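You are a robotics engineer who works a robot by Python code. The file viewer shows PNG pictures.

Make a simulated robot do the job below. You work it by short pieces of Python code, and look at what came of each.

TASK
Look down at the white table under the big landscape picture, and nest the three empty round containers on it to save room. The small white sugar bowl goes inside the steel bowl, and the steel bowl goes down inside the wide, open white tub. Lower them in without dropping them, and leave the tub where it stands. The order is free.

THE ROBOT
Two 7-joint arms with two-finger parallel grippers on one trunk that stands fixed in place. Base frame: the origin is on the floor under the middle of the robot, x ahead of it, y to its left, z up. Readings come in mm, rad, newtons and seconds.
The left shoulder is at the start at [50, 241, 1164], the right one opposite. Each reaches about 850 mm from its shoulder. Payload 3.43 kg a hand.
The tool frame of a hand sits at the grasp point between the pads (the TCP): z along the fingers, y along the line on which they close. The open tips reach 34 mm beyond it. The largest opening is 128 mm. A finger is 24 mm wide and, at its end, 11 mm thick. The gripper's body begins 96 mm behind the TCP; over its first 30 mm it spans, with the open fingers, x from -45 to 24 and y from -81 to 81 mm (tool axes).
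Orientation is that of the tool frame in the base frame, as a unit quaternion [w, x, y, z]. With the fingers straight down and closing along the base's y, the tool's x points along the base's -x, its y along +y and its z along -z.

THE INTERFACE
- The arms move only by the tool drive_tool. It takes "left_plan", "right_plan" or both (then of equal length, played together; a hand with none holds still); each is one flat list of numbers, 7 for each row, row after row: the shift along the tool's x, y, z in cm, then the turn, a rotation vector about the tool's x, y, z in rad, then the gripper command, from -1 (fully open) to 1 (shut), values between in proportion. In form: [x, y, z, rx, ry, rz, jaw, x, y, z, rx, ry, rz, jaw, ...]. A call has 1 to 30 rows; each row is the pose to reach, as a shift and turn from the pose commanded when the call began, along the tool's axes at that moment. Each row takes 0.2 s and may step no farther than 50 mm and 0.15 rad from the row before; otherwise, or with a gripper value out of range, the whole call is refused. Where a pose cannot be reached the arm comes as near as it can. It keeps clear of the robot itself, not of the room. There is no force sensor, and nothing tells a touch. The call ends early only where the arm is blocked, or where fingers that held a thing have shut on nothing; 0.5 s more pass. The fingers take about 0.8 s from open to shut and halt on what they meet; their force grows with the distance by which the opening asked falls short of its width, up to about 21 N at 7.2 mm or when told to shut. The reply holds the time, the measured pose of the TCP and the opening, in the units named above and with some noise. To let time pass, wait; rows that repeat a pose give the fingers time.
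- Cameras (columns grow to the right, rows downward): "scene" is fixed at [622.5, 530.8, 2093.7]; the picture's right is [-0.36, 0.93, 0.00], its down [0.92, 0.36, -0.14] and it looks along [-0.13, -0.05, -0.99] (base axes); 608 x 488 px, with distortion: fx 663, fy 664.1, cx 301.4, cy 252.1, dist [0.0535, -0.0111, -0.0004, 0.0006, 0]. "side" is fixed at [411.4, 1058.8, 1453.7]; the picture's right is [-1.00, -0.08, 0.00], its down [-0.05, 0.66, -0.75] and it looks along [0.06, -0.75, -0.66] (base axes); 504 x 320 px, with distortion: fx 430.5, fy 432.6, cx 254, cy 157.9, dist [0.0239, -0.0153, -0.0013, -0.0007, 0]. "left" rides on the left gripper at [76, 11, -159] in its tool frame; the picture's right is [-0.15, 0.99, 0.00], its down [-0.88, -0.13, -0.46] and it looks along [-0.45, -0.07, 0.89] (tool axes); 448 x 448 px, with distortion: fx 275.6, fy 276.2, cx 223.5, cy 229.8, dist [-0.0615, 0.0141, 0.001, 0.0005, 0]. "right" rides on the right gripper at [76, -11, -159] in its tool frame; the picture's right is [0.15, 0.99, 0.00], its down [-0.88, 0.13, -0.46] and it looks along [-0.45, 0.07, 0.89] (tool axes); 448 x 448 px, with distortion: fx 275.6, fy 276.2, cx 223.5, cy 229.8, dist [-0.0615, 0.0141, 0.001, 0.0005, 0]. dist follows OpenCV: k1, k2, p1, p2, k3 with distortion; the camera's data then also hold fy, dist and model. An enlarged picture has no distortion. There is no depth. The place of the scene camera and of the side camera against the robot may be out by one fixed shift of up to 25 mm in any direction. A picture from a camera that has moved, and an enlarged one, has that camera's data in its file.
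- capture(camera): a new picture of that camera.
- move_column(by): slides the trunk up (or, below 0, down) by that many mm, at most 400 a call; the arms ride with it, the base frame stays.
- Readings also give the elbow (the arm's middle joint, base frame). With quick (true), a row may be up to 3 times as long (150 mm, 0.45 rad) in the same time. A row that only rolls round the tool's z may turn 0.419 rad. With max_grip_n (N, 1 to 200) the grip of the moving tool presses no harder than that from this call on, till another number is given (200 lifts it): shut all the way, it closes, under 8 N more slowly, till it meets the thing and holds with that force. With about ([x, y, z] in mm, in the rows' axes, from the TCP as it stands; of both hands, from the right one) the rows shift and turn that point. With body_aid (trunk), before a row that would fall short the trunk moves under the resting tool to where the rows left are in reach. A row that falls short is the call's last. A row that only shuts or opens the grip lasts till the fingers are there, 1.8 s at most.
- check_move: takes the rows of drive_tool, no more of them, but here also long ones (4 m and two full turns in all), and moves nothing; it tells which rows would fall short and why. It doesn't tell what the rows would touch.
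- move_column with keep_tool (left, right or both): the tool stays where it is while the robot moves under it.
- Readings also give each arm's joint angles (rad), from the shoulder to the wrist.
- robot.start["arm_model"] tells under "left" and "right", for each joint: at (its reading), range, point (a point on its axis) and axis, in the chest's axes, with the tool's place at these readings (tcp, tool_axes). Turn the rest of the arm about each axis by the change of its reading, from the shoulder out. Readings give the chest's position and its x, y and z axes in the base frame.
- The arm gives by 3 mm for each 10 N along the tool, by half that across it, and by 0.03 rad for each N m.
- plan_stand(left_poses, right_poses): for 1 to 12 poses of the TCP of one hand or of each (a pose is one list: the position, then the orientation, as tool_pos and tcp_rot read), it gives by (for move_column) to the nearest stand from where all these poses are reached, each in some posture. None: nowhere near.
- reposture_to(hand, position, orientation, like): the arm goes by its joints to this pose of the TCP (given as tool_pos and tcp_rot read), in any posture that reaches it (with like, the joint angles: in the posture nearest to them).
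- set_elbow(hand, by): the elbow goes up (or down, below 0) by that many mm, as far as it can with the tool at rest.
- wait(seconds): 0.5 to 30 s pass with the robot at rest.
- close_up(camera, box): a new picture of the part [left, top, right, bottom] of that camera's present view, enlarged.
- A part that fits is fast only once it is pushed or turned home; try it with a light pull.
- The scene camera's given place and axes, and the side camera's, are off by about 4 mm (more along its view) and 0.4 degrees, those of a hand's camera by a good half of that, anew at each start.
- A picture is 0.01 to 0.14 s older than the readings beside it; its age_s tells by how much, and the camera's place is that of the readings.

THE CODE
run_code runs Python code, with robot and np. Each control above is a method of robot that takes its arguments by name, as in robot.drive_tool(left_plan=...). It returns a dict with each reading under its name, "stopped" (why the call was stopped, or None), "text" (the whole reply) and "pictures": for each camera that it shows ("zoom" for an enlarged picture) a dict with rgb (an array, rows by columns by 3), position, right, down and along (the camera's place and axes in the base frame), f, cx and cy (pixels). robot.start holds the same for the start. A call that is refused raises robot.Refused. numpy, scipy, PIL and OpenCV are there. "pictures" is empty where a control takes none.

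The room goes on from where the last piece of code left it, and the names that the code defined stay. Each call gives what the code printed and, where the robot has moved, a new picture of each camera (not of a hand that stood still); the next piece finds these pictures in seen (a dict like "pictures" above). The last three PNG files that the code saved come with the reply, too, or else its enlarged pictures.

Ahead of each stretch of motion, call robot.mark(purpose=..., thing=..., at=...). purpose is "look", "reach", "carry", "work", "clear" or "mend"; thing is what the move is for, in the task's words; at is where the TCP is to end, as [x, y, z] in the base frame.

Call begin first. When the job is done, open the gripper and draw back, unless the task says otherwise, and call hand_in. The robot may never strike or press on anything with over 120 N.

Request:
begin()

```text
The code runs in /workdir/runs/start0.
t: 0.0
left_tool_pos: [410.0, 432.1, 1117.1]
left_tcp_rot: [0.0, 0.0, 1.0, 0.0]
left_gripper_width: 128.2
left_joint angles: [-0.302, 2.136, 0.454, 1.621, 2.114, -1.63, 0.283]
left_elbow: [118.4, 496.6, 1326.3]
right_tool_pos: [436.6, 53.1, 1087.1]
right_tcp_rot: [0.0, 0.001, 1.0, 0.0]
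right_gripper_width: 127.9
right_joint angles: [1.812, 0.005, -1.361, 1.288, -1.391, 1.836, -1.808]
right_elbow: [348.0, -222.3, 1241.1]
trunk travel left (down, up): [-335.0, 66.0]
chest position: [-0.1, 0.4, 1163.4]
chest axes: [[1.0, 0.0, 0.0], [0.0, 1.0, 0.0], [0.0, 0.0, 1.0]]
at 0 s; pictures: scene, right, left, side
```

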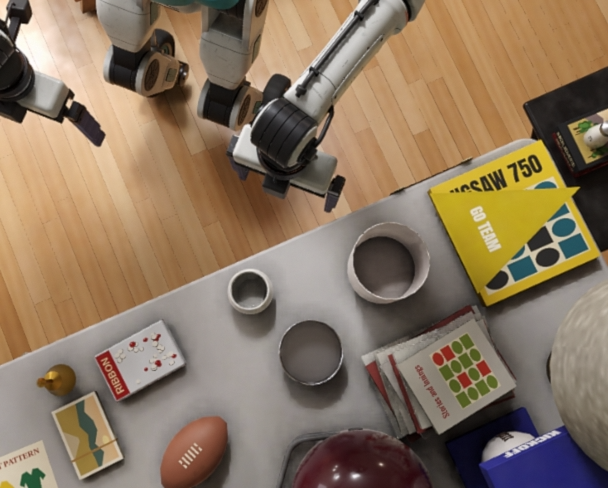

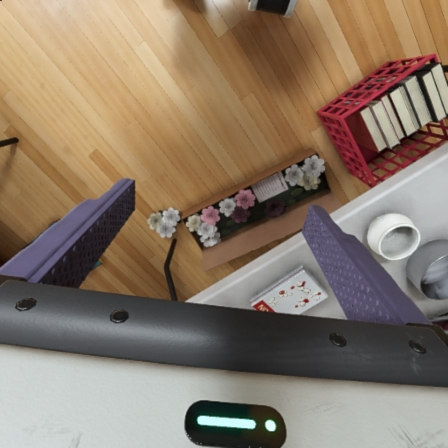

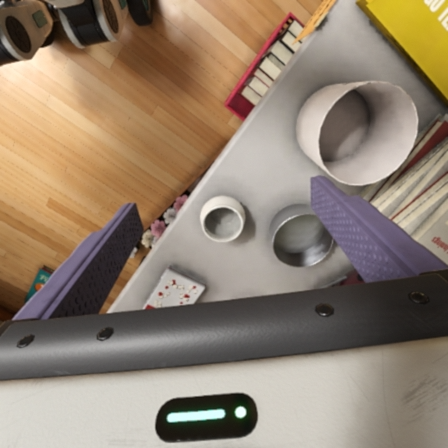

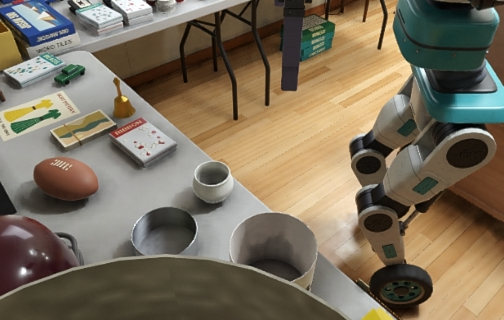

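```python
import cv2, json
from PIL import Image
print(robot.start.keys())
print(robot.start['arm_model'])
P0=robot.start['pictures']
for k,v in P0.items():
    print(k,{a:b for a,b in v.items() if a!='rgb'})
z1=robot.close_up(camera='scene',box=[215,200,445,400])['pictures']['zoom']
z2=robot.close_up(camera='side',box=[115,140,335,305])['pictures']['zoom']
z3=robot.close_up(camera='left',box=[185,60,435,285])['pictures']['zoom']
for z in (z1,z2,z3): print(z['rgb'].shape,{a:b for a,b in z.items() if a!='rgb'})
```

```text
dict_keys(['stopped', 'text', 't', 'left_tool_pos', 'left_tcp_rot', 'left_gripper_width', 'left_joint angles', 'left_elbow', 'right_tool_pos', 'right_tcp_rot', 'right_gripper_width', 'right_joint angles', 'right_elbow', 'trunk travel left (down, up)', 'chest position', 'chest axes', 'pictures', 'arm_model'])
{'left': {'at': [-0.30177, 2.13716, 0.45413, 1.62176, 2.11394, -1.63101, 0.28205], 'range': [[-1.15192, 2.96706], [-0.40143, 2.56563], [-2.56563, 2.56563], [0.03491, 2.51327], [-2.86234, 2.86234], [-2.00713, 2.00713], [-3.00197, 3.00197]], 'point': [[50.0, 176.7, 0.0], [50.0, 241.1, 0.0], [64.8, 319.6, 47.6], [118.8, 498.0, 160.5], [215.0, 488.0, 176.6], [410.6, 431.3, 188.9], [410.6, 431.3, 133.9]], 'axis': [[0.0, -1.0, 0.0], [0.9548, 0.0, -0.2973], [-0.1595, -0.8439, -0.5123], [0.1933, 0.4822, -0.8545], [-0.9587, 0.278, -0.0601], [-0.2785, -0.9604, -0.0001], [0.0, -0.0001, 1.0]], 'slides': [False, False, False, False, False, False, False], 'tcp': [410.6, 431.3, -47.1], 'tool_axes': [[-1.0, 0.0001, 0.0], [0.0001, 1.0, 0.0001], [0.0, 0.0001, -1.0]]}, 'right': {'at': [1.812, 0.00524, -1.36083, 1.2877, -1.39085, 1.83556, -1.80781], 'range': [[-1.15192, 2.96706], [-0.40143, 2.56563], [-2.56563, 2.56563], [0.03491, 2.51327], [-2.86234, 2.86234], [-2.00713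, 2.00713], [-3.00197, 3.00197]], 'point': [[50.0, -176.8, 0.0], [50.0, -241.2, 0.0], [140.3, -241.6, 22.2], [350.1, -223.2, 78.1], [390.9, -138.7, 106.8], [437.5, 52.5, 160.2], [437.5, 52.6, 105.2]], 'axis': [[0.0, -1.0, 0.0], [0.2389, 0.0, -0.971], [0.971, -0.0052, 0.2389], [-0.2347, -0.2084, 0.9495], [0.2281, 0.9377, 0.2622], [-0.9717, 0.2364, 0.0001], [0.0001, 0.0006, -1.0]], 'slides': [False, False, False, False, False, False, False], 'tcp': [437.5, 52.7, -75.8], 'tool_axes': [[-1.0, 0.0016, -0.0001], [0.0016, 1.0, 0.0006], [0.0001, 0.0006, -1.0]]}}
scene {'position': array([ 622.5,  530.8, 2093.7]), 'right': array([-0.3625,  0.932 ,  0.    ]), 'down': array([ 0.9232,  0.3591, -0.137 ]), 'along': array([-0.1277, -0.0497, -0.9906]), 'f': 663.0, 'cx': 301.4, 'cy': 252.1, 'fy': 664.1, 'dist': array([ 0.0535, -0.0111, -0.0004,  0.0006,  0.    ]), 'model': 'radial', 'age_s': 0.111}
right {'position': array([ 358.9,   41.3, 1246.3]), 'right': array([-0.1446,  0.9895,  0.0014]), 'down': array([0.8807, 0.1281, 0.456 ]), 'along': array([ 0.451 ,  0.0672, -0.89  ]), 'f': 275.6, 'cx': 223.5, 'cy': 229.8, 'fy': 276.2, 'dist': array([-0.0615,  0.0141,  0.001 ,  0.0005,  0.    ]), 'model': 'radial', 'age_s': 0.124}
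left {'position': array([ 334. ,  442.4, 1276. ]), 'right': array([0.1457, 0.9893, 0.001 ]), 'down': array([ 0.8807, -0.1301,  0.4553]), 'along': array([ 0.4506, -0.0655, -0.8903]), 'f': 275.6, 'cx': 223.5, 'cy': 229.8, 'fy': 276.2, 'dist': array([-0.0615,  0.0141,  0.001 ,  0.0005,  0.    ]), 'model': 'radial', 'age_s': 0.138}
side {'position': array([ 411.4, 1058.8, 1453.7]), 'right': array([-0.9967, -0.0813,  0.    ]), 'down': array([-0.0539,  0.6613, -0.7482]), 'along': array([ 0.0608, -0.7457, -0.6634]), 'f': 430.5, 'cx': 254.0, 'cy': 157.9, 'fy': 432.6, 'dist': array([ 0.0239, -0.0153, -0.0013, -0.0007,  0.    ]), 'model': 'radial', 'age_s': 0.118}
(486, 608, 3) {'position': array([ 622.5,  530.8, 2093.7]), 'right': array([-0.3625,  0.932 ,  0.    ]), 'down': array([ 0.9232,  0.3591, -0.137 ]), 'along': array([-0.1277, -0.0497, -0.9906]), 'f': 1618.2, 'cx': 234.6, 'cy': 126.9, 'age_s': 0.111}
(319, 504, 3) {'position': array([ 411.4, 1058.8, 1453.7]), 'right': array([-0.9967, -0.0813,  0.    ]), 'down': array([-0.0539,  0.6613, -0.7482]), 'along': array([ 0.0608, -0.7457, -0.6634]), 'f': 837.3, 'cx': 307.9, 'cy': 34.6, 'age_s': 0.118}
(448, 448, 3) {'position': array([ 334. ,  442.4, 1276. ]), 'right': array([0.1457, 0.9893, 0.001 ]), 'down': array([ 0.8807, -0.1301,  0.4553]), 'along': array([ 0.4506, -0.0655, -0.8903]), 'f': 471.2, 'cx': 67.5, 'cy': 328.1, 'age_s': 0.138}
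at 0 s; pictures: 002_zoom.png, 003_zoom.png, 004_zoom.png
```

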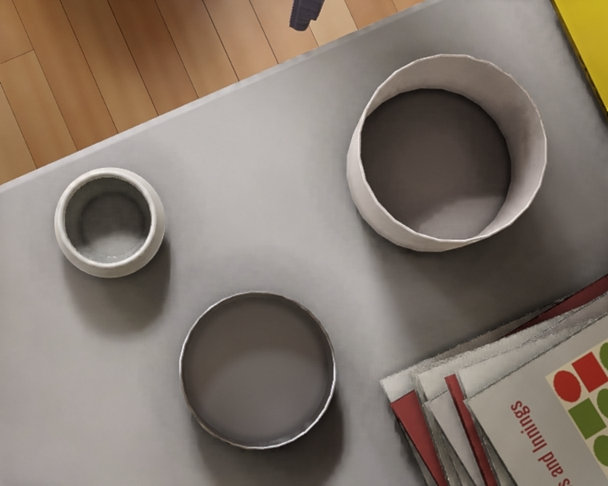

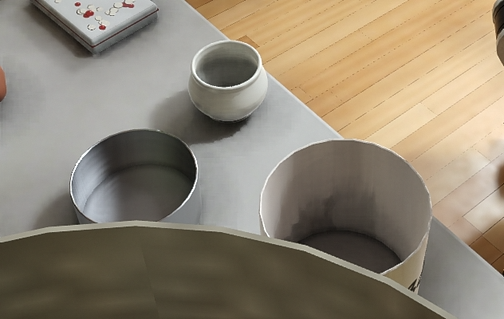

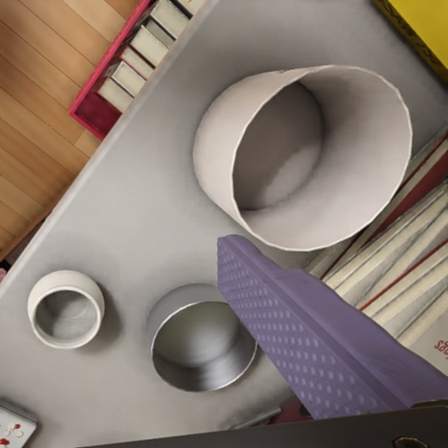

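```python
Z={}
def cu(name,cam,box):
    Z[name]=robot.close_up(camera=cam,box=box)['pictures']['zoom']
    return Z[name]
cu('sc_s','scene',[200,250,300,330]); cu('si_s','side',[165,150,265,214]); cu('l_s','left',[185,180,263,258]); cu('r_s','right',[355,200,433,278])
cu('sc_b','scene',[260,312,362,394]); cu('si_b','side',[113,198,215,263]); cu('l_b','left',[260,195,340,275])
cu('sc_t','scene',[330,215,450,311]); cu('si_t','side',[205,205,345,295]); cu('l_t','left',[287,65,427,205])
def tile(names,fn):
    ims=[Z[n]['rgb'] for n in names]
    H=max(i.shape[0] for i in ims)
    out=np.hstack([np.pad(i,((0,H-i.shape[0]),(0,0),(0,0))) for i in ims])
    Image.fromarray(out).save(fn)
tile(['sc_s','si_s','l_s','r_s'],'s.png');tile(['sc_b','si_b','l_b'],'b.png');tile(['sc_t','si_t','l_t'],'t.png')
```

```text
at 0 s; pictures: b.png, t.png
```

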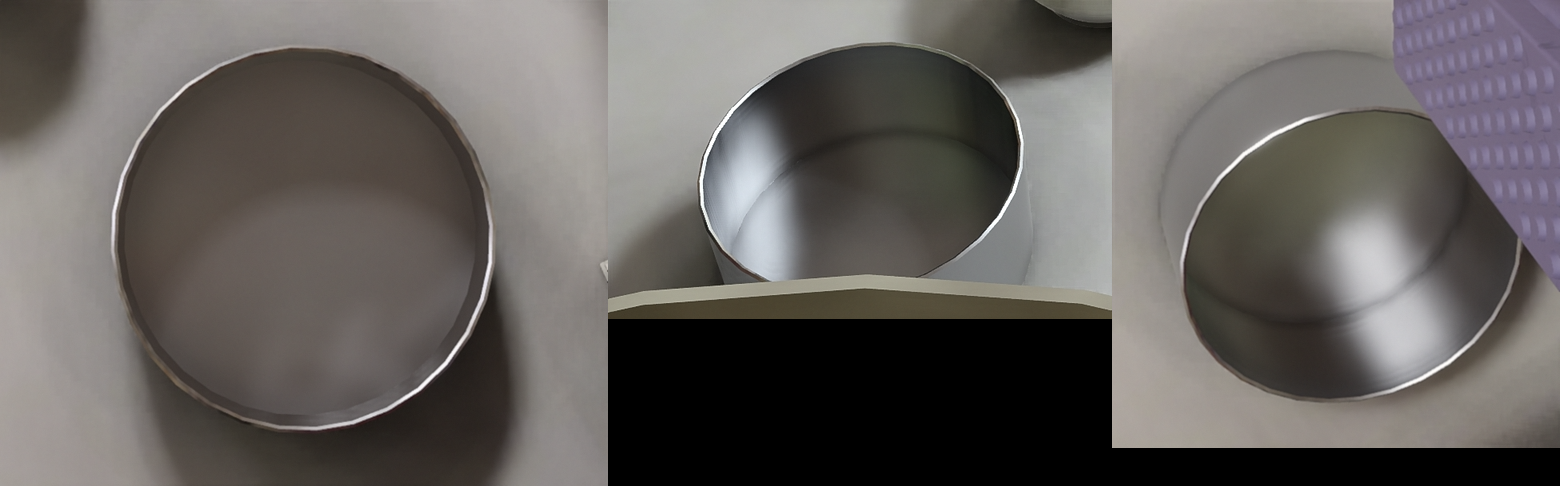

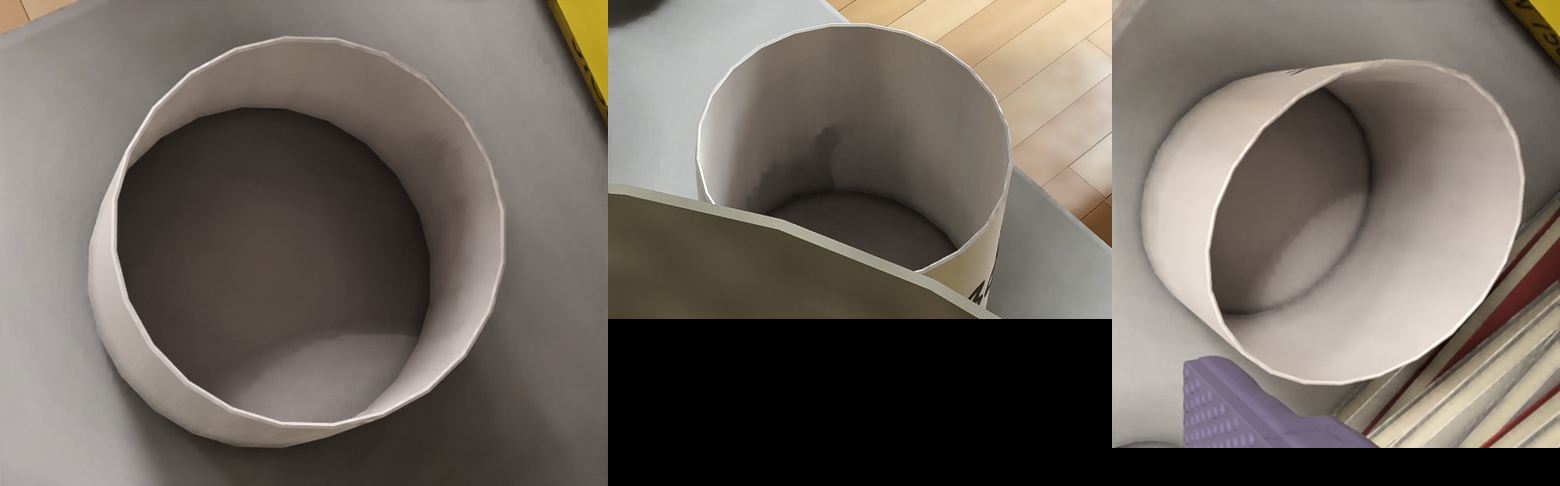

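View /workdir/runs/start0/s.png

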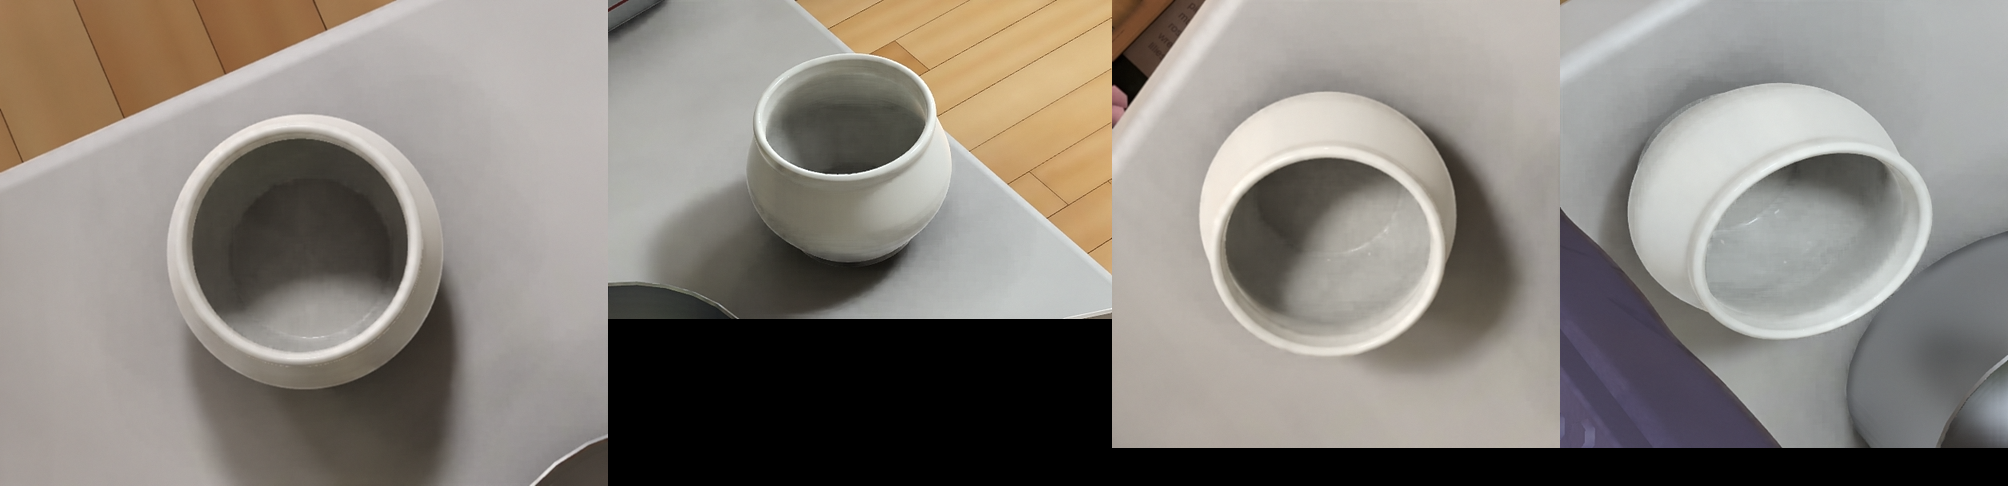

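```python
from scipy.optimize import least_squares
from scipy.spatial.transform import Rotation as Rot
def ray(c,uv):
    uv=np.atleast_2d(np.array(uv,float))
    if 'dist' in c and c['dist'] is not None:
        K=np.array([[c['f'],0,c['cx']],[0,c.get('fy',c['f']),c['cy']],[0,0,1]])
        n=cv2.undistortPoints(uv.reshape(-1,1,2),K,np.array(c['dist'])).reshape(-1,2)
    else:
        n=(uv-[c['cx'],c['cy']])/c['f']
    d=n[:,:1]*c['right']+n[:,1:]*c['down']+c['along']
    return d/np.linalg.norm(d,axis=1,keepdims=True)
def onz(c,uv,z,sh=0):
    d=ray(c,uv);p=c['position']+sh
    return p+d*((z-p[2])/d[:,2:])
def proj(c,X,sh=0):
    X=np.atleast_2d(X)-(c['position']+sh)
    q=np.stack([X@c['right'],X@c['down'],X@c['along']],1)
    K=np.array([[c['f'],0,c['cx']],[0,c.get('fy',c['f']),c['cy']],[0,0,1]])
    return cv2.projectPoints(q,np.zeros(3),np.zeros(3),K,np.array(c.get('dist',np.zeros(5))))[0].reshape(-1,2)
def off(l,o): return [(a-o,b) for a,b in l]
pts={
 's':{'sc_s':[(300,124),(177,245),(423,245),(300,366),(213,159),(387,159),(213,330),(386,331)],
      'si_s':off([(850,53),(755,120),(937,108),(840,181)],608),
      'l_s':off([(1328,144),(1210,252),(1446,250),(1327,356)],1112),
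      'r_s':off([(1850,140),(1932,212),(1689,265),(1772,339)],1560)},
 'b':{'sc_b':[(300,45),(111,240),(495,240),(305,432),(166,103),(439,104),(170,378),(440,372)],
      'si_b':off([(885,42),(699,185),(1024,145),(780,72),(985,238),(730,260),(980,68)],608),
      'l_b':off([(1380,107),(1180,275),(1320,402),(1490,313),(1240,155),(1220,365),(1430,372)],1112)},
 't':{'sc_t':[(290,36),(506,232),(111,225),(310,427),(155,105),(462,116),(184,382),(432,390),(386,52)],
      'si_t':off([(845,23),(696,160),(1013,160),(740,62),(969,70),(962,252)],608),
      'l_t':off([(1400,59),(1525,185),(1206,265),(1320,385),(1258,130),(1480,311),(1470,76),(1242,353)],1112)}}
def res(x,sep=False):
    r=[]
    for i,o in enumerate('sbt'):
        cx,cy,z,R=x[4*i:4*i+4]
        for n,p in pts[o].items():
            sh=x[12:15]+x[15:18] if n.startswith('sc') else x[12:15]+x[18:21] if n.startswith('si') else 0
            X=onz(Z[n],p,z,sh)
            r+=list(np.hypot(X[:,0]-cx,X[:,1]-cy)-R)
    r+=list(x[12:15]/15)+list(x[15:21]/6)
    return np.array(r)
x0=np.array([560,400,820,40,620,540,800,60,420,640,880,70]+[0]*9,float)
s=least_squares(res,x0);print(s.x[:12].reshape(3,4).round(1),s.x[12:].round(1),np.std(s.fun))
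X0=s.x
```

```text
[[561.6 407.6 803.7  39.3]
 [629.2 561.2 792.1  62. ]
 [420.6 638.4 873.   72.1]] [ 2.4  8.6 -7.5 -3.  -0.   2.6  3.4  1.4 -3.9] 0.665568769277231
at 0 s; pictures: none, as the robot has not moved
```

```python
SH={'sc':X0[12:15]+X0[15:18],'si':X0[12:15]+X0[18:21]}
def shf(n): return SH.get(n[:2],0)
def fitc(pp,x0,fix=None):
    def r(x):
        if fix is not None: x=np.r_[fix,x]
        out=[]
        for n,p in pp.items():
            X=onz(Z[n],p,x[2],shf(n)); out+=list(np.hypot(X[:,0]-x[0],X[:,1]-x[1])-x[3])
        return np.array(out)
    s=least_squares(r,x0 if fix is None else x0[2:]);return s.x.round(1),np.std(s.fun).round(2)
tb={'sc_t':[(88,280),(121,377),(190,433),(260,448),(97,335)],'l_t':off([(1142,205),(1160,140),(1200,98),(1160,277)],1112)}
print('tub base',fitc(tb,[420,638,740,70]),fitc(tb,[420,638,740,70],X0[8:10]))
tf={'sc_t':[(265,108),(431,280),(398,178),(160,135),(330,122),(418,345)],'si_t':off([(850,191),(780,210),(950,242),(905,205)],608),'l_t':off([(1371,170),(1345,100),(1330,273),(1250,314),(1358,230)],1112)}
print('tub floor',fitc(tf,[420,638,740,70]),fitc(tf,[420,638,740,70],X0[8:10]))
bb={'l_b':off([(1160,205),(1330,51),(1215,97),(1270,63),(1175,145)],1112),'r_s':off([(1847,390),(1880,305),(1940,255),(2000,232)],1560)}
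print('bowl base',fitc(bb,[629,561,740,60]),fitc(bb,[629,561,740,60],X0[4:6]))
bf={'sc_b':[(124,240),(300,62),(476,240),(300,414)],'si_b':off([(910,132),(800,157),(1000,165),(740,220)],608),'l_b':off([(1290,326),(1400,290),(1465,200),(1210,297)],1112)}
print('bowl floor',fitc(bf,[629,561,740,60]),fitc(bf,[629,561,740,60],X0[4:6]))
sb={'sc_s':[(167,252),(443,252),(305,114),(305,389)],'si_s':off([(746,178),(952,165)],608),'l_s':off([(1199,215),(1456,210)],1112)}
print('sugar belly',fitc(sb,[561,407,770,45]),fitc(sb,[561,407,770,45],X0[0:2]))
sf={'si_s':off([(850,266),(810,259),(895,254)],608),}
print('sugar foot',fitc(sf,[561,407,730,30],X0[0:2]))
si={'sc_s':[(192,245),(408,245),(300,138),(300,353)],'l_s':off([(1225,250),(1431,250),(1328,158)],1112)}
print('sugar inner',fitc(si,[561,407,800,35]))
```

```text
tub base (array([419.9, 638.4, 736. ,  71.4]), np.float64(0.89)) (array([730.7,  70.4]), np.float64(0.93))
tub floor (array([420.6, 637.8, 737.2,  68.5]), np.float64(0.91)) (array([737.9,  68.1]), np.float64(1.0))
bowl base (array([628.7, 561.3, 739. ,  60.6]), np.float64(0.42)) (array([738.9,  60.8]), np.float64(0.5))
bowl floor (array([629.8, 561.4, 740.8,  59.2]), np.float64(0.66)) (array([741.1,  59.2]), np.float64(0.77))
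sugar belly (array([562. , 407.1, 771.9,  45.1]), np.float64(0.2)) (array([774.6,  45. ]), np.float64(0.4))
sugar foot (array([746.5,  34.6]), np.float64(0.23))
sugar inner (array([562.3, 407.5, 800.6,  34.5]), np.float64(0.06))
at 0 s; pictures: none, as the robot has not moved
```

```python
cu('sc_g','scene',[215,110,355,222]); cu('si_g','side',[215,0,365,96]); cu('sc_gr','scene',[0,60,120,156])
cu('l_f1','left',[0,185,150,335]);cu('l_f2','left',[298,160,448,310])
tile(['sc_g','si_g','sc_gr'],'g.png');tile(['l_f1','l_f2'],'f.png')
```

```text
at 0 s; pictures: g.png, f.png
```

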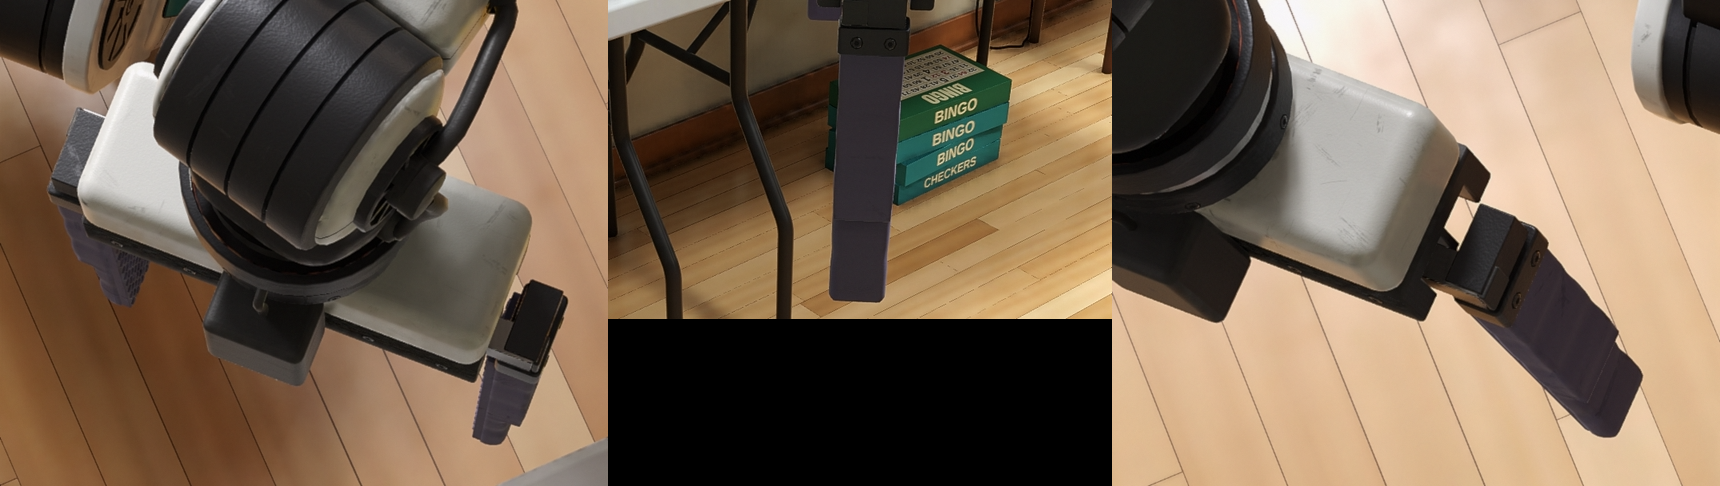

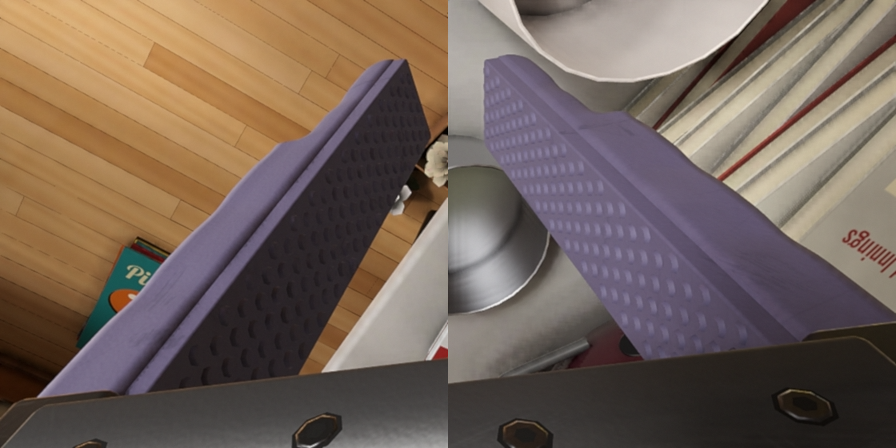

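```python
st=robot.start
def Rq(q): return Rot.from_quat([q[1],q[2],q[3],q[0]])
Rt=Rq(st['left_tcp_rot']).as_matrix(); pt=np.array(st['left_tool_pos'])
def toolplane(c,uv,x=12):
    d=ray(c,uv)@Rt; p=(c['position']-pt)@Rt
    return p+d*((x-p[0])/d[:,:1])
print(toolplane(Z['l_f1'],[(406,60),(300,205),(160,387),(392,60),(380,61),(362,73),(343,102),(312,133),(300,139),(279,143),(265,160),(240,180),(215,214),(170,257),(140,295),(85,347),(40,398)]).round(1))
print(toolplane(Z['l_f2'],off([(487,60),(600,175),(760,343),(500,55),(520,57),(540,70),(560,90),(595,112),(622,112),(660,135),(690,162),(740,195),(780,230),(840,270),(895,310)],448)).round(1))
print(toolplane(Z['l_f1'],[(431,133),(300,370)],-12).round(1))
```

```text
[[ 12.  -64.7  30. ]
 [ 12.  -63.3 -41.2]
 [ 12.  -63.5 -85. ]
 [ 12.  -69.   31.5]
 [ 12.  -72.4  32.1]
 [ 12.  -74.8  24.6]
 [ 12.  -73.    6.2]
 [ 12.  -74.1  -9.6]
 [ 12.  -75.8 -11.9]
 [ 12.  -80.2 -12.5]
 [ 12.  -79.7 -20.2]
 [ 12.  -81.2 -27.9]
 [ 12.  -79.7 -40.5]
 [ 12.  -80.7 -53.4]
 [ 12.  -79.7 -63.5]
 [ 12.  -80.8 -74.8]
 [ 12.  -80.4 -84.5]]
[[ 12.   64.5  31.6]
 [ 12.   64.  -37.5]
 [ 12.   63.1 -84.7]
 [ 12.   68.4  34.1]
 [ 12.   72.2  30.3]
 [ 12.   73.2  18.9]
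 [ 12.   72.5   4.4]
 [ 12.   74.2 -10.2]
 [ 12.   78.7 -12. ]
 [ 12.   80.  -24.9]
 [ 12.   79.2 -37.1]
 [ 12.   80.2 -50.2]
 [ 12.   79.5 -61.4]
 [ 12.   80.3 -72.5]
 [ 12.   80.5 -81.6]]
[[-12.  -66.1  35. ]
 [-12.  -65.4 -57.1]]
at 0 s; pictures: none, as the robot has not moved
```

```python
def circ(X):
    A=np.c_[2*X[:,:2],np.ones(len(X))];s=np.linalg.lstsq(A,(X[:,:2]**2).sum(1),rcond=None)[0]
    return np.r_[s[:2],np.sqrt(s[2]+s[0]**2+s[1]**2)].round(0)
for z in (1000,1100,1150,1200,1250,1300):
    print(z,circ(onz(P0['side'],[(0,297),(80,266),(165,257),(250,267),(310,292),(345,318)],z,SH['si'])),circ(onz(P0['scene'],[(608,283),(570,310),(551,360),(556,410),(580,450),(608,470)],z,SH['sc'])))
for z in (800,850,900):print('helmet',z,circ(onz(P0['scene'],[(293,485),(310,448),(355,429),(405,445),(430,480)],z,SH['sc'])))
R0=Rot.from_matrix(np.diag([-1.,1,-1]))
def ori(yaw,tilt=0,dirdeg=29):
    # yaw about base z (deg); tilt: finger tips lean outward along dirdeg
    a=np.radians(dirdeg); ax=np.array([np.sin(a),-np.cos(a),0])
    return Rot.from_rotvec(ax*np.radians(tilt))*Rot.from_euler('z',yaw,degrees=True)*R0
def q(R): x=R.as_quat();return [x[3],x[0],x[1],x[2]]
print(ori(-70,10).as_matrix().round(2))
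cur_p=np.array(st['left_tool_pos']);cur_R=Rq(st['left_tcp_rot'])
def row(p,R,w,p0=None,Rr=None):
    p0=cur_p if p0 is None else p0;Rr=cur_R if Rr is None else Rr
    return list(Rr.inv().apply(np.array(p,float)-p0)/10)+list((Rr.inv()*R).as_rotvec())+[float(np.clip(1-w/64,-1,1))]
for p,t in [([629,561,796],0),([595,545,796],0),([575,540,796],0),([560,540,796],0),([548,535,796],0),([600,551,796],8),([600,551,796],12)]:
    print(p,t,robot.plan_stand(left_poses=[p+q(ori(-72,t))])['text'])
    print('   ',robot.check_move(left_plan=row(p,ori(-72,t),20))['text'])
```

```text
1000 [ 526. 1070.  311.] [ 467. 1081.  164.]
1100 [ 502. 1070.  241.] [ 481. 1031.  149.]
1150 [ 489. 1070.  206.] [ 488. 1006.  141.]
1200 [ 477. 1070.  171.] [496. 981. 134.]
1250 [ 465. 1070.  135.] [503. 957. 126.]
1300 [ 452. 1069.  100.] [510. 932. 119.]
helmet 800 [850. 748. 132.]
helmet 850 [842. 740. 127.]
helmet 900 [833. 732. 122.]
[[-0.34  0.93  0.15]
 [ 0.94  0.33  0.08]
 [ 0.03  0.17 -0.98]]
[629, 561, 796] 0 by: None
    left hand would fall short: row 1 (row 1: joint 1, 2 at its end (1 is at the shoulder); short by 136.0 mm and 0.419 rad; no clear posture reaches the last pose from here; with body_aid the robot looks for a place from which the rows are in reach)
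[595, 545, 796] 0 by: None
    left hand would fall short: row 1 (row 1: joint 1 at its end (1 is at the shoulder); short by 104.0 mm and 0.332 rad; no clear posture reaches the last pose from here; it does with the tool turned by [0.471, -0.244, 0.0] rad about the base axes; with body_aid the robot looks for a place from which the rows are in reach)
[575, 540, 796] 0 by: None
    left hand would fall short: row 1 (row 1: joint 1, 2, 5 at its end (1 is at the shoulder); short by 84.0 mm and 0.279 rad; the last pose is in reach with the trunk moved by -50.0 mm; with body_aid the robot looks for a place from which the rows are in reach)
[560, 540, 796] 0 by: None
    left hand would fall short: row 1 (row 1: joint 1, 2, 5 at its end (1 is at the shoulder); short by 72.0 mm and 0.244 rad; another posture of the arm reaches the last pose; with body_aid the robot looks for a place from which the rows are in reach)
[548, 535, 796] 0 by: -100.0
    left hand would fall short: row 1 (row 1: joint 1, 2, 5 at its end (1 is at the shoulder); short by 61.0 mm and 0.209 rad; another posture of the arm reaches the last pose; with body_aid the robot looks for a place from which the rows are in reach)
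[600, 551, 796] 8 by: None
    left hand would fall short: row 1 (row 1: joint 1, 2 at its end (1 is at the shoulder); short by 84.0 mm and 0.262 rad; the last pose is in reach with the trunk moved by -50.0 mm; with body_aid the robot looks for a place from which the rows are in reach)
[600, 551, 796] 12 by: None
    left hand would fall short: row 1 (row 1: joint 1, 2 at its end (1 is at the shoulder); short by 72.0 mm and 0.227 rad; another posture of the arm reaches the last pose; with body_aid the robot looks for a place from which the rows are in reach)
at 0 s; pictures: scene, side
```

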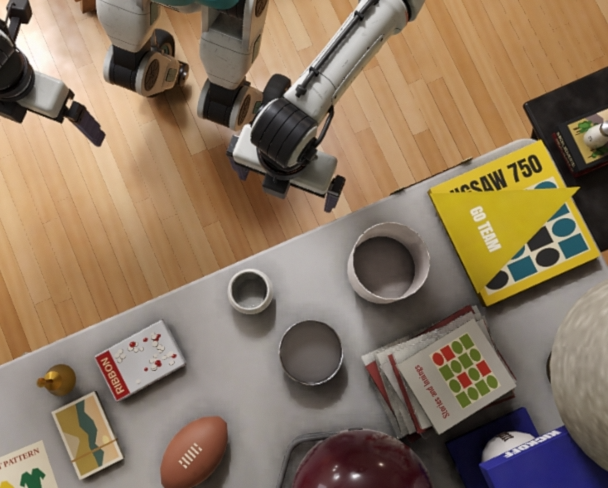

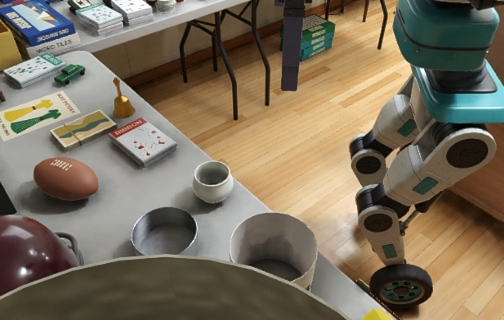

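```python
B=X0[4:6].copy();T=X0[8:10].copy();S=X0[0:2].copy()
def path(F,tilt,yaw=None):
    F=np.array(F,float);u=(B-F)/np.linalg.norm(B-F);d=np.degrees(np.arctan2(u[1],u[0]));yaw=d-90
    E=B-u*30
    Rt_=ori(yaw,tilt,d);Rv=ori(yaw)
    tip=lambda xy,z,R: np.r_[xy,z]-R.apply([0,0,30])
    return [(tip(E,830,Rt_),Rt_,15),(tip(E,770,Rt_),Rt_,15),(np.r_[F,798],Rv,100),(np.r_[F,880],Rv,100),(np.r_[F+(T-F)*0.1,958],Rv,100),(np.r_[T,958],Rv,100),(np.r_[T,800],Rv,100),(np.r_[T,930],Rv,30),(np.r_[S,930],Rv,30),(np.r_[S,812],Rv,30),(np.r_[S,975],Rv,30),(np.r_[T,975],Rv,30),(np.r_[T,818],Rv,30)]
for dz in (120,160,200):
  for F in ([548,535],[540,530],[560,540]):
    for tilt in (14,):
        pl=sum([row(p+[0,0,dz],R,w) for p,R,w in path(F,tilt)],[])
        print(dz,F,tilt,robot.check_move(left_plan=pl)['text'][:330])
```

```text
120 [548, 535] 14 every row is in reach
120 [540, 530] 14 every row is in reach
120 [560, 540] 14 left hand would fall short: row 3 (row 3: joint 1, 2, 5 at its end (1 is at the shoulder); short by 7.0 mm and 0.07 rad; another posture of the arm reaches the last pose; with body_aid the robot looks for a place from which the rows are in reach)
160 [548, 535] 14 every row is in reach
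160 [540, 530] 14 every row is in reach
160 [560, 540] 14 every row is in reach
200 [548, 535] 14 left hand would fall short: row 5 (row 5: joint 2 at its end (1 is at the shoulder); short by 8.0 mm and 0.0 rad; another posture of the arm reaches the last pose; with body_aid the robot looks for a place from which the rows are in reach)
200 [540, 530] 14 every row is in reach
200 [560, 540] 14 left hand would fall short: row 5 (row 5: joint 1, 2 at its end (1 is at the shoulder); short by 41.0 mm and 0.0 rad; another posture of the arm reaches the last pose; with body_aid the robot looks for a place from which the rows are in reach)
at 0 s; pictures: scene, side
```

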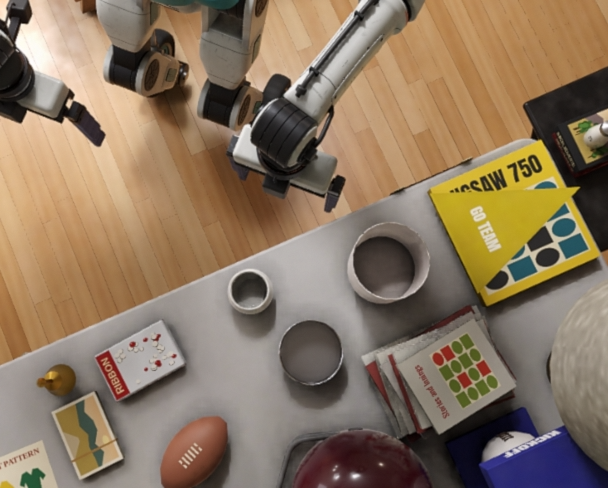

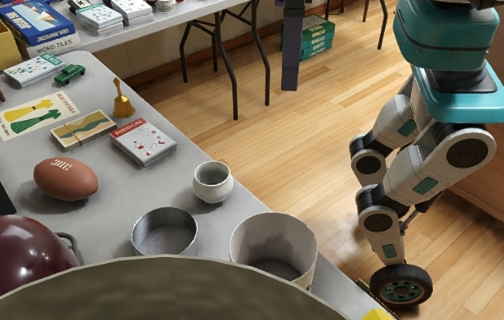

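```python
from scipy.interpolate import PchipInterpolator
F=np.array([548.,535.]);u=(B-F)/np.linalg.norm(B-F);dd=np.degrees(np.arctan2(u[1],u[0]));YAW=dd-90
Rv=ori(YAW);Rti=ori(YAW,13,dd);E=B-u*27
def tip(xy,z,R): return np.r_[xy,z]-R.apply([0,0,34])
def show(r):
    print('stopped',r['stopped'],'t',r['t'],'pos',r['left_tool_pos'],'cmd',cur_p.round(1),'roterr',(Rq(r['left_tcp_rot'])*cur_R.inv()).as_rotvec().round(4),'w',r['left_gripper_width'],'j',r['left_joint angles'],'elbow',r['left_elbow'],'chest',r['chest position'])
def mk(wps,n,ks=None):
    Ps=np.array([cur_p]+[np.array(w[0],float) for w in wps]);Vs=np.array([np.zeros(3)]+[(cur_R.inv()*w[1]).as_rotvec() for w in wps]);Ws=np.array([cur_w]+[w[2] for w in wps],float)
    if ks is None:
        ks=np.r_[0,np.cumsum(np.linalg.norm(np.diff(Ps,axis=0),axis=1)+1e-3)];ks/=ks[-1]
    f=PchipInterpolator(ks,np.c_[Ps,Vs,Ws]);t=np.arange(1,n+1)/n;s=3*t**2-2*t**3
    return [(v[:3],cur_R*Rot.from_rotvec(v[3:6]),v[6]) for v in f(s)]
def flat(tr): return [float(a) for p,R,w in tr for a in row(p,R,w)]
def go(tr,**kw):
    global cur_p,cur_R,cur_w,last
    last=robot.drive_tool(left_plan=flat(tr),**kw)
    cur_p,cur_R,cur_w=np.array(tr[-1][0],float),tr[-1][1],tr[-1][2]
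    show(last)
    if last['stopped']: print(last['text'])
    return last
pre=tip(E,835,Rti)
robot.mark(purpose='reach',thing='steel bowl',at=[float(a) for a in tip(E,762,Rti)])
r=robot.move_column(by=-155)
cur_p=np.array(r['left_tool_pos']);cur_R=R0;cur_w=128;show(r)
tr=mk([(cur_p*0.35+pre*0.65+[0,0,25],ori(YAW*0.7,9,dd),35),(pre,Rti,16)],15)
c=robot.check_move(left_plan=flat(tr))['text'];print(c)
if c.startswith('every'): go(tr)
```

```text
stopped None t 2.5 pos [411.5, 431.4, 963.3] cmd [411.5 431.4 963.3] roterr [0. 0. 0.] w 128.2 j [-0.3, 2.138, 0.454, 1.621, 2.115, -1.632, 0.281] elbow [121.6, 499.3, 1168.4] chest [1.0, 0.4, 1008.5]
every row is in reach
stopped None t 6.1 pos [593.2, 548.9, 866.4] cmd [596.2 550.6 868.1] roterr [-0.0003  0.0016  0.0025] w 15.4 j [-1.073, 2.328, 0.742, 0.775, 2.096, -1.293, -1.449] elbow [254.3, 457.4, 1102.9] chest [1.0, 0.4, 1008.4]
at 6 s; pictures: scene, right, left, side
```

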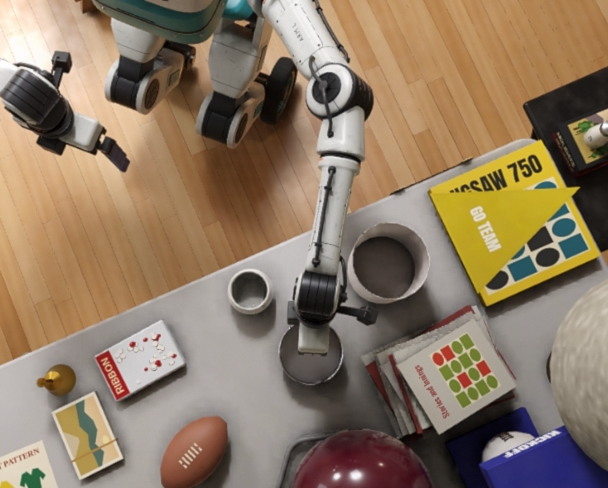

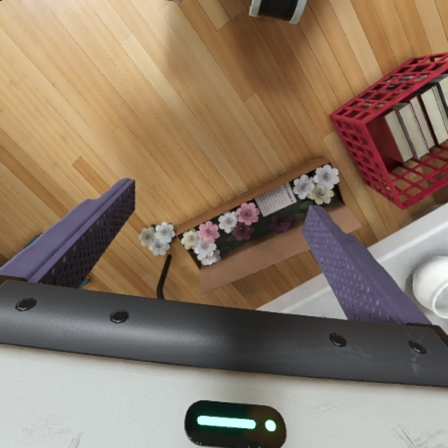

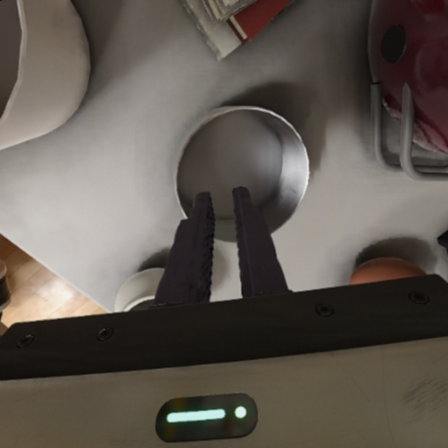

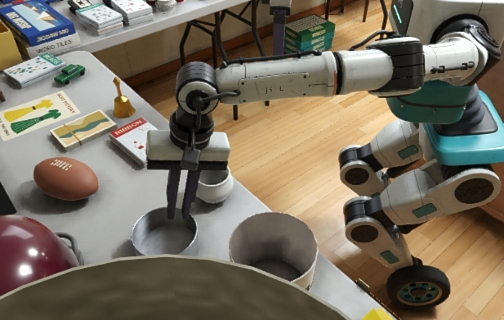

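```python
r=robot.close_up(camera='left',box=[160,90,330,260]);Z['l2_b']=r['pictures']['zoom'];print(r['text'])
def overlay(c,circles,sh=0,scale=2):
    im=cv2.resize(c['rgb'],None,fx=scale,fy=scale,interpolation=cv2.INTER_CUBIC).copy()
    a=np.linspace(0,2*np.pi,73)
    for x,y,z,R in circles:
        for p in proj(c,np.c_[x+R*np.cos(a),y+R*np.sin(a),np.full_like(a,z)],sh):
            if np.all(np.abs(p)<5000): cv2.circle(im,tuple(int(round(v)) for v in (p+.5)*scale-.5),1,(255,0,0),-1)
    return im
Image.fromarray(overlay(Z['l2_b'],[X0[4:8],(*B,741,59.2)])).save('o.png')
```

```text
2.58 times; it has an f, cx and cy of its own
at 6 s; pictures: o.png
```

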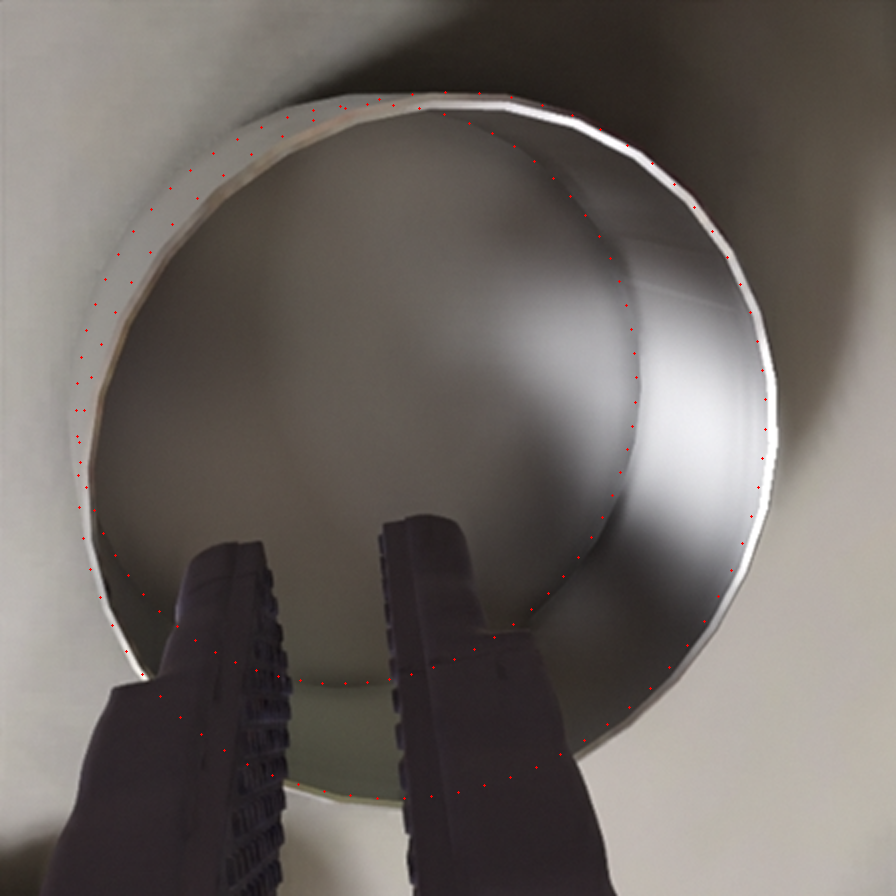

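```python
p1=tip(E,763,Rti);p2=np.r_[F+[2,1],796.]
tr=mk([(p1,Rti,16),(p2,Rv,88)],22,ks=[0,0.36,1])
c=robot.check_move(left_plan=flat(tr))['text'];print(c)
robot.mark(purpose='reach',thing='steel bowl',at=[float(a) for a in p2])
if c.startswith('every'): go(tr)
```

```text
every row is in reach
stopped None t 10.8 pos [549.5, 535.7, 796.0] cmd [550. 536. 796.] roterr [ 0.0046 -0.0107  0.0019] w 85.5 j [-1.159, 2.342, 0.623, 0.796, 2.236, -1.342, -1.475] elbow [260.4, 453.7, 1083.4] chest [0.9, 0.3, 1008.5]
at 11 s; pictures: scene, left, side
```

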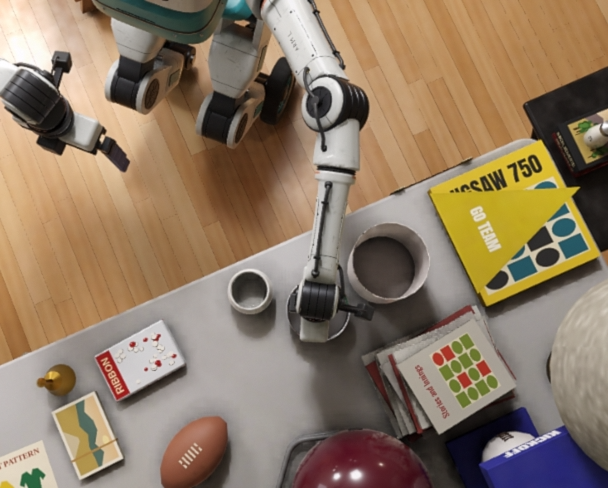

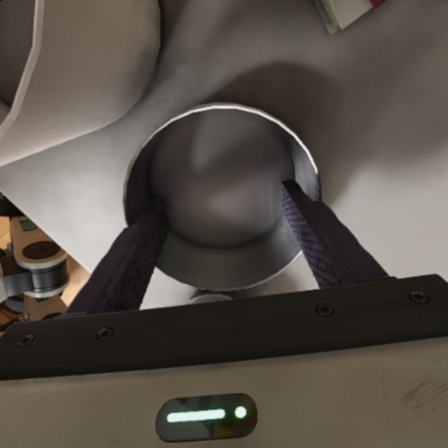

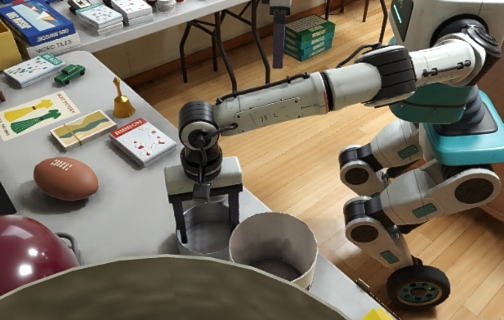

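```python
cu('l3_b','left',[112,85,337,310]);cu('si3','side',[155,170,295,270])
Image.fromarray(overlay(Z['l3_b'],[(554,537,792.1,62),(554,537,741,59.2)])).save('o.png')
Image.fromarray(overlay(Z['si3'],[(554,537,792.1,62),(554,537,738,60.7)],SH['si'])).save('o2.png')
```

```text
at 11 s; pictures: o.png, o2.png
```

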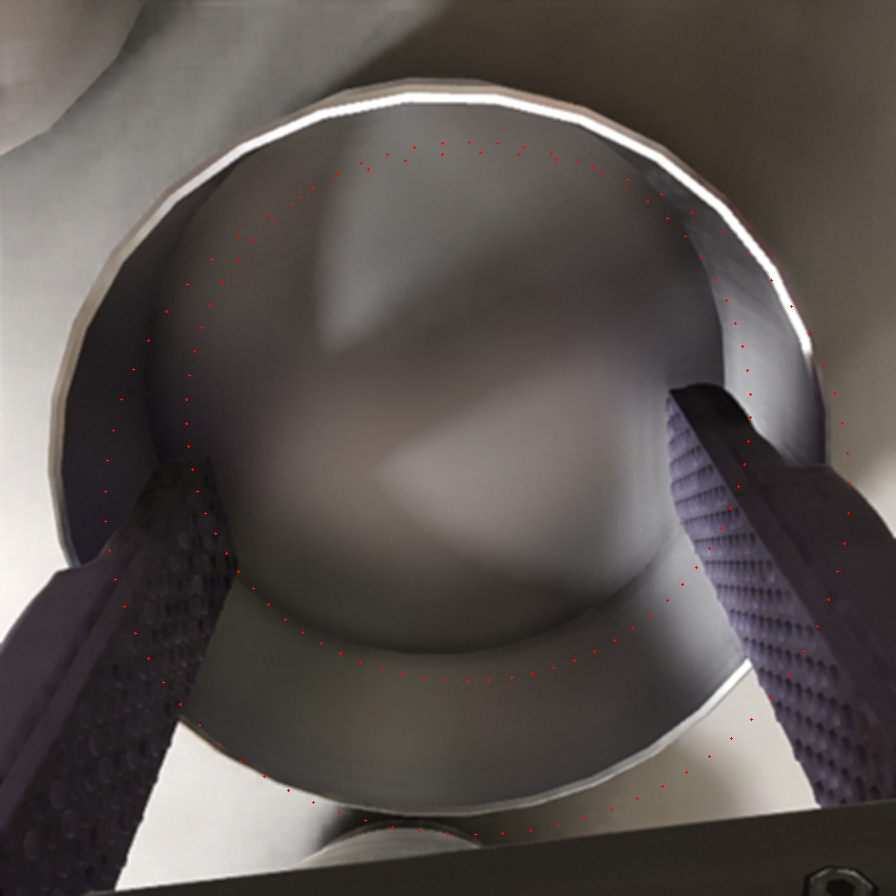

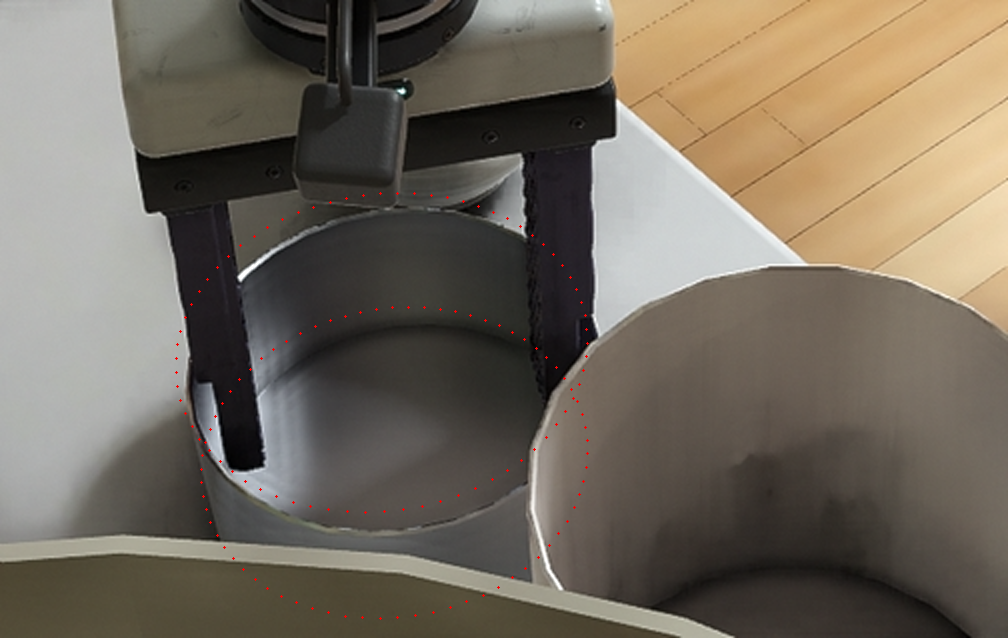

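```python
h=lambda l:[((a+.5)/2-.5,(b+.5)/2-.5) for a,b in l]
rim={'l3_b':h([(440,79),(48,450),(830,430),(430,816),(163,192),(730,200),(74,322),(590,105),(316,102),(660,753),(250,768)]),'si3':h([(410,208),(187,385),(390,531),(240,275),(500,221),(280,511),(480,510)])}
flo={'l3_b':h([(146,370),(723,350),(435,653),(600,600),(280,612),(690,240),(190,222)]),'si3':h([(430,325),(300,360),(510,343)])}
print(fitc(rim,[550,540,792,62]),fitc(flo,[550,540,741,59]))
print(fitc({'l3_b':rim['l3_b']},[550,540,792,62]))
for z in (790,792,794,796): print(z,circ(onz(Z['l3_b'],rim['l3_b'],z)*10)/10, circ(onz(Z['l2_b'],h([(460,94),(779,420),(86,490),(380,806),(220,180),(700,197),(635,722),(140,678)]),z)*10)/10)
for z in (739,741,743,745): print(z,circ(onz(Z['l3_b'],flo['l3_b'],z)*10)/10)
print(Z['l3_b']['position'])
```

```text
(array([547. , 544.8, 795.2,  62.6]), np.float64(0.75)) (array([546.4, 542. , 734.6,  61.4]), np.float64(0.66))
(array([534.2, 611.5, 955.2,   0. ]), np.float64(0.0))
790 [547.3 542.   65. ] [632.  559.8  63.7]
792 [547.1 542.8  64.2] [631.3 560.3  63.2]
794 [546.9 543.7  63.4] [630.6 560.8  62.6]
796 [546.8 544.5  62.7] [629.9 561.2  62.1]
739 [545.8 543.2  60.2]
741 [545.7 543.9  59.6]
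743 [545.6 544.5  59.1]
745 [545.5 545.1  58.5]
[534.2 611.5 955.2]
at 11 s; pictures: none, as the robot has not moved
```

```python
pb=np.array([546.8,544.8,797.])
robot.mark(purpose='reach',thing='steel bowl',at=pb.tolist())
tr=[(cur_p,Rv,79)]
cur_w=79
tr+=mk([(pb,Rv,79)],3)+[(pb,Rv,104)]
go(tr)
cu('l4_b','left',[112,85,337,310]);cu('si4','side',[155,170,295,270])
Image.fromarray(overlay(Z['l4_b'],[(*pb[:2],796.5,62.4),(*pb[:2],742,59.2)])).save('o.png')
Image.fromarray(overlay(Z['si4'],[(*pb[:2],796.5,62.4),(*pb[:2],742,59.2)],SH['si'])).save('o2.png')
```

```text
stopped None t 17.2 pos [544.2, 544.4, 795.9] cmd [546.8 544.8 797. ] roterr [ 0.0016 -0.0012 -0.0009] w 88.4 j [-1.155, 2.347, 0.571, 0.764, 2.286, -1.347, -1.518] elbow [261.4, 455.6, 1083.2] chest [1.0, 0.4, 1008.2]
at 17 s; pictures: scene, left, side, o.png, o2.png
```

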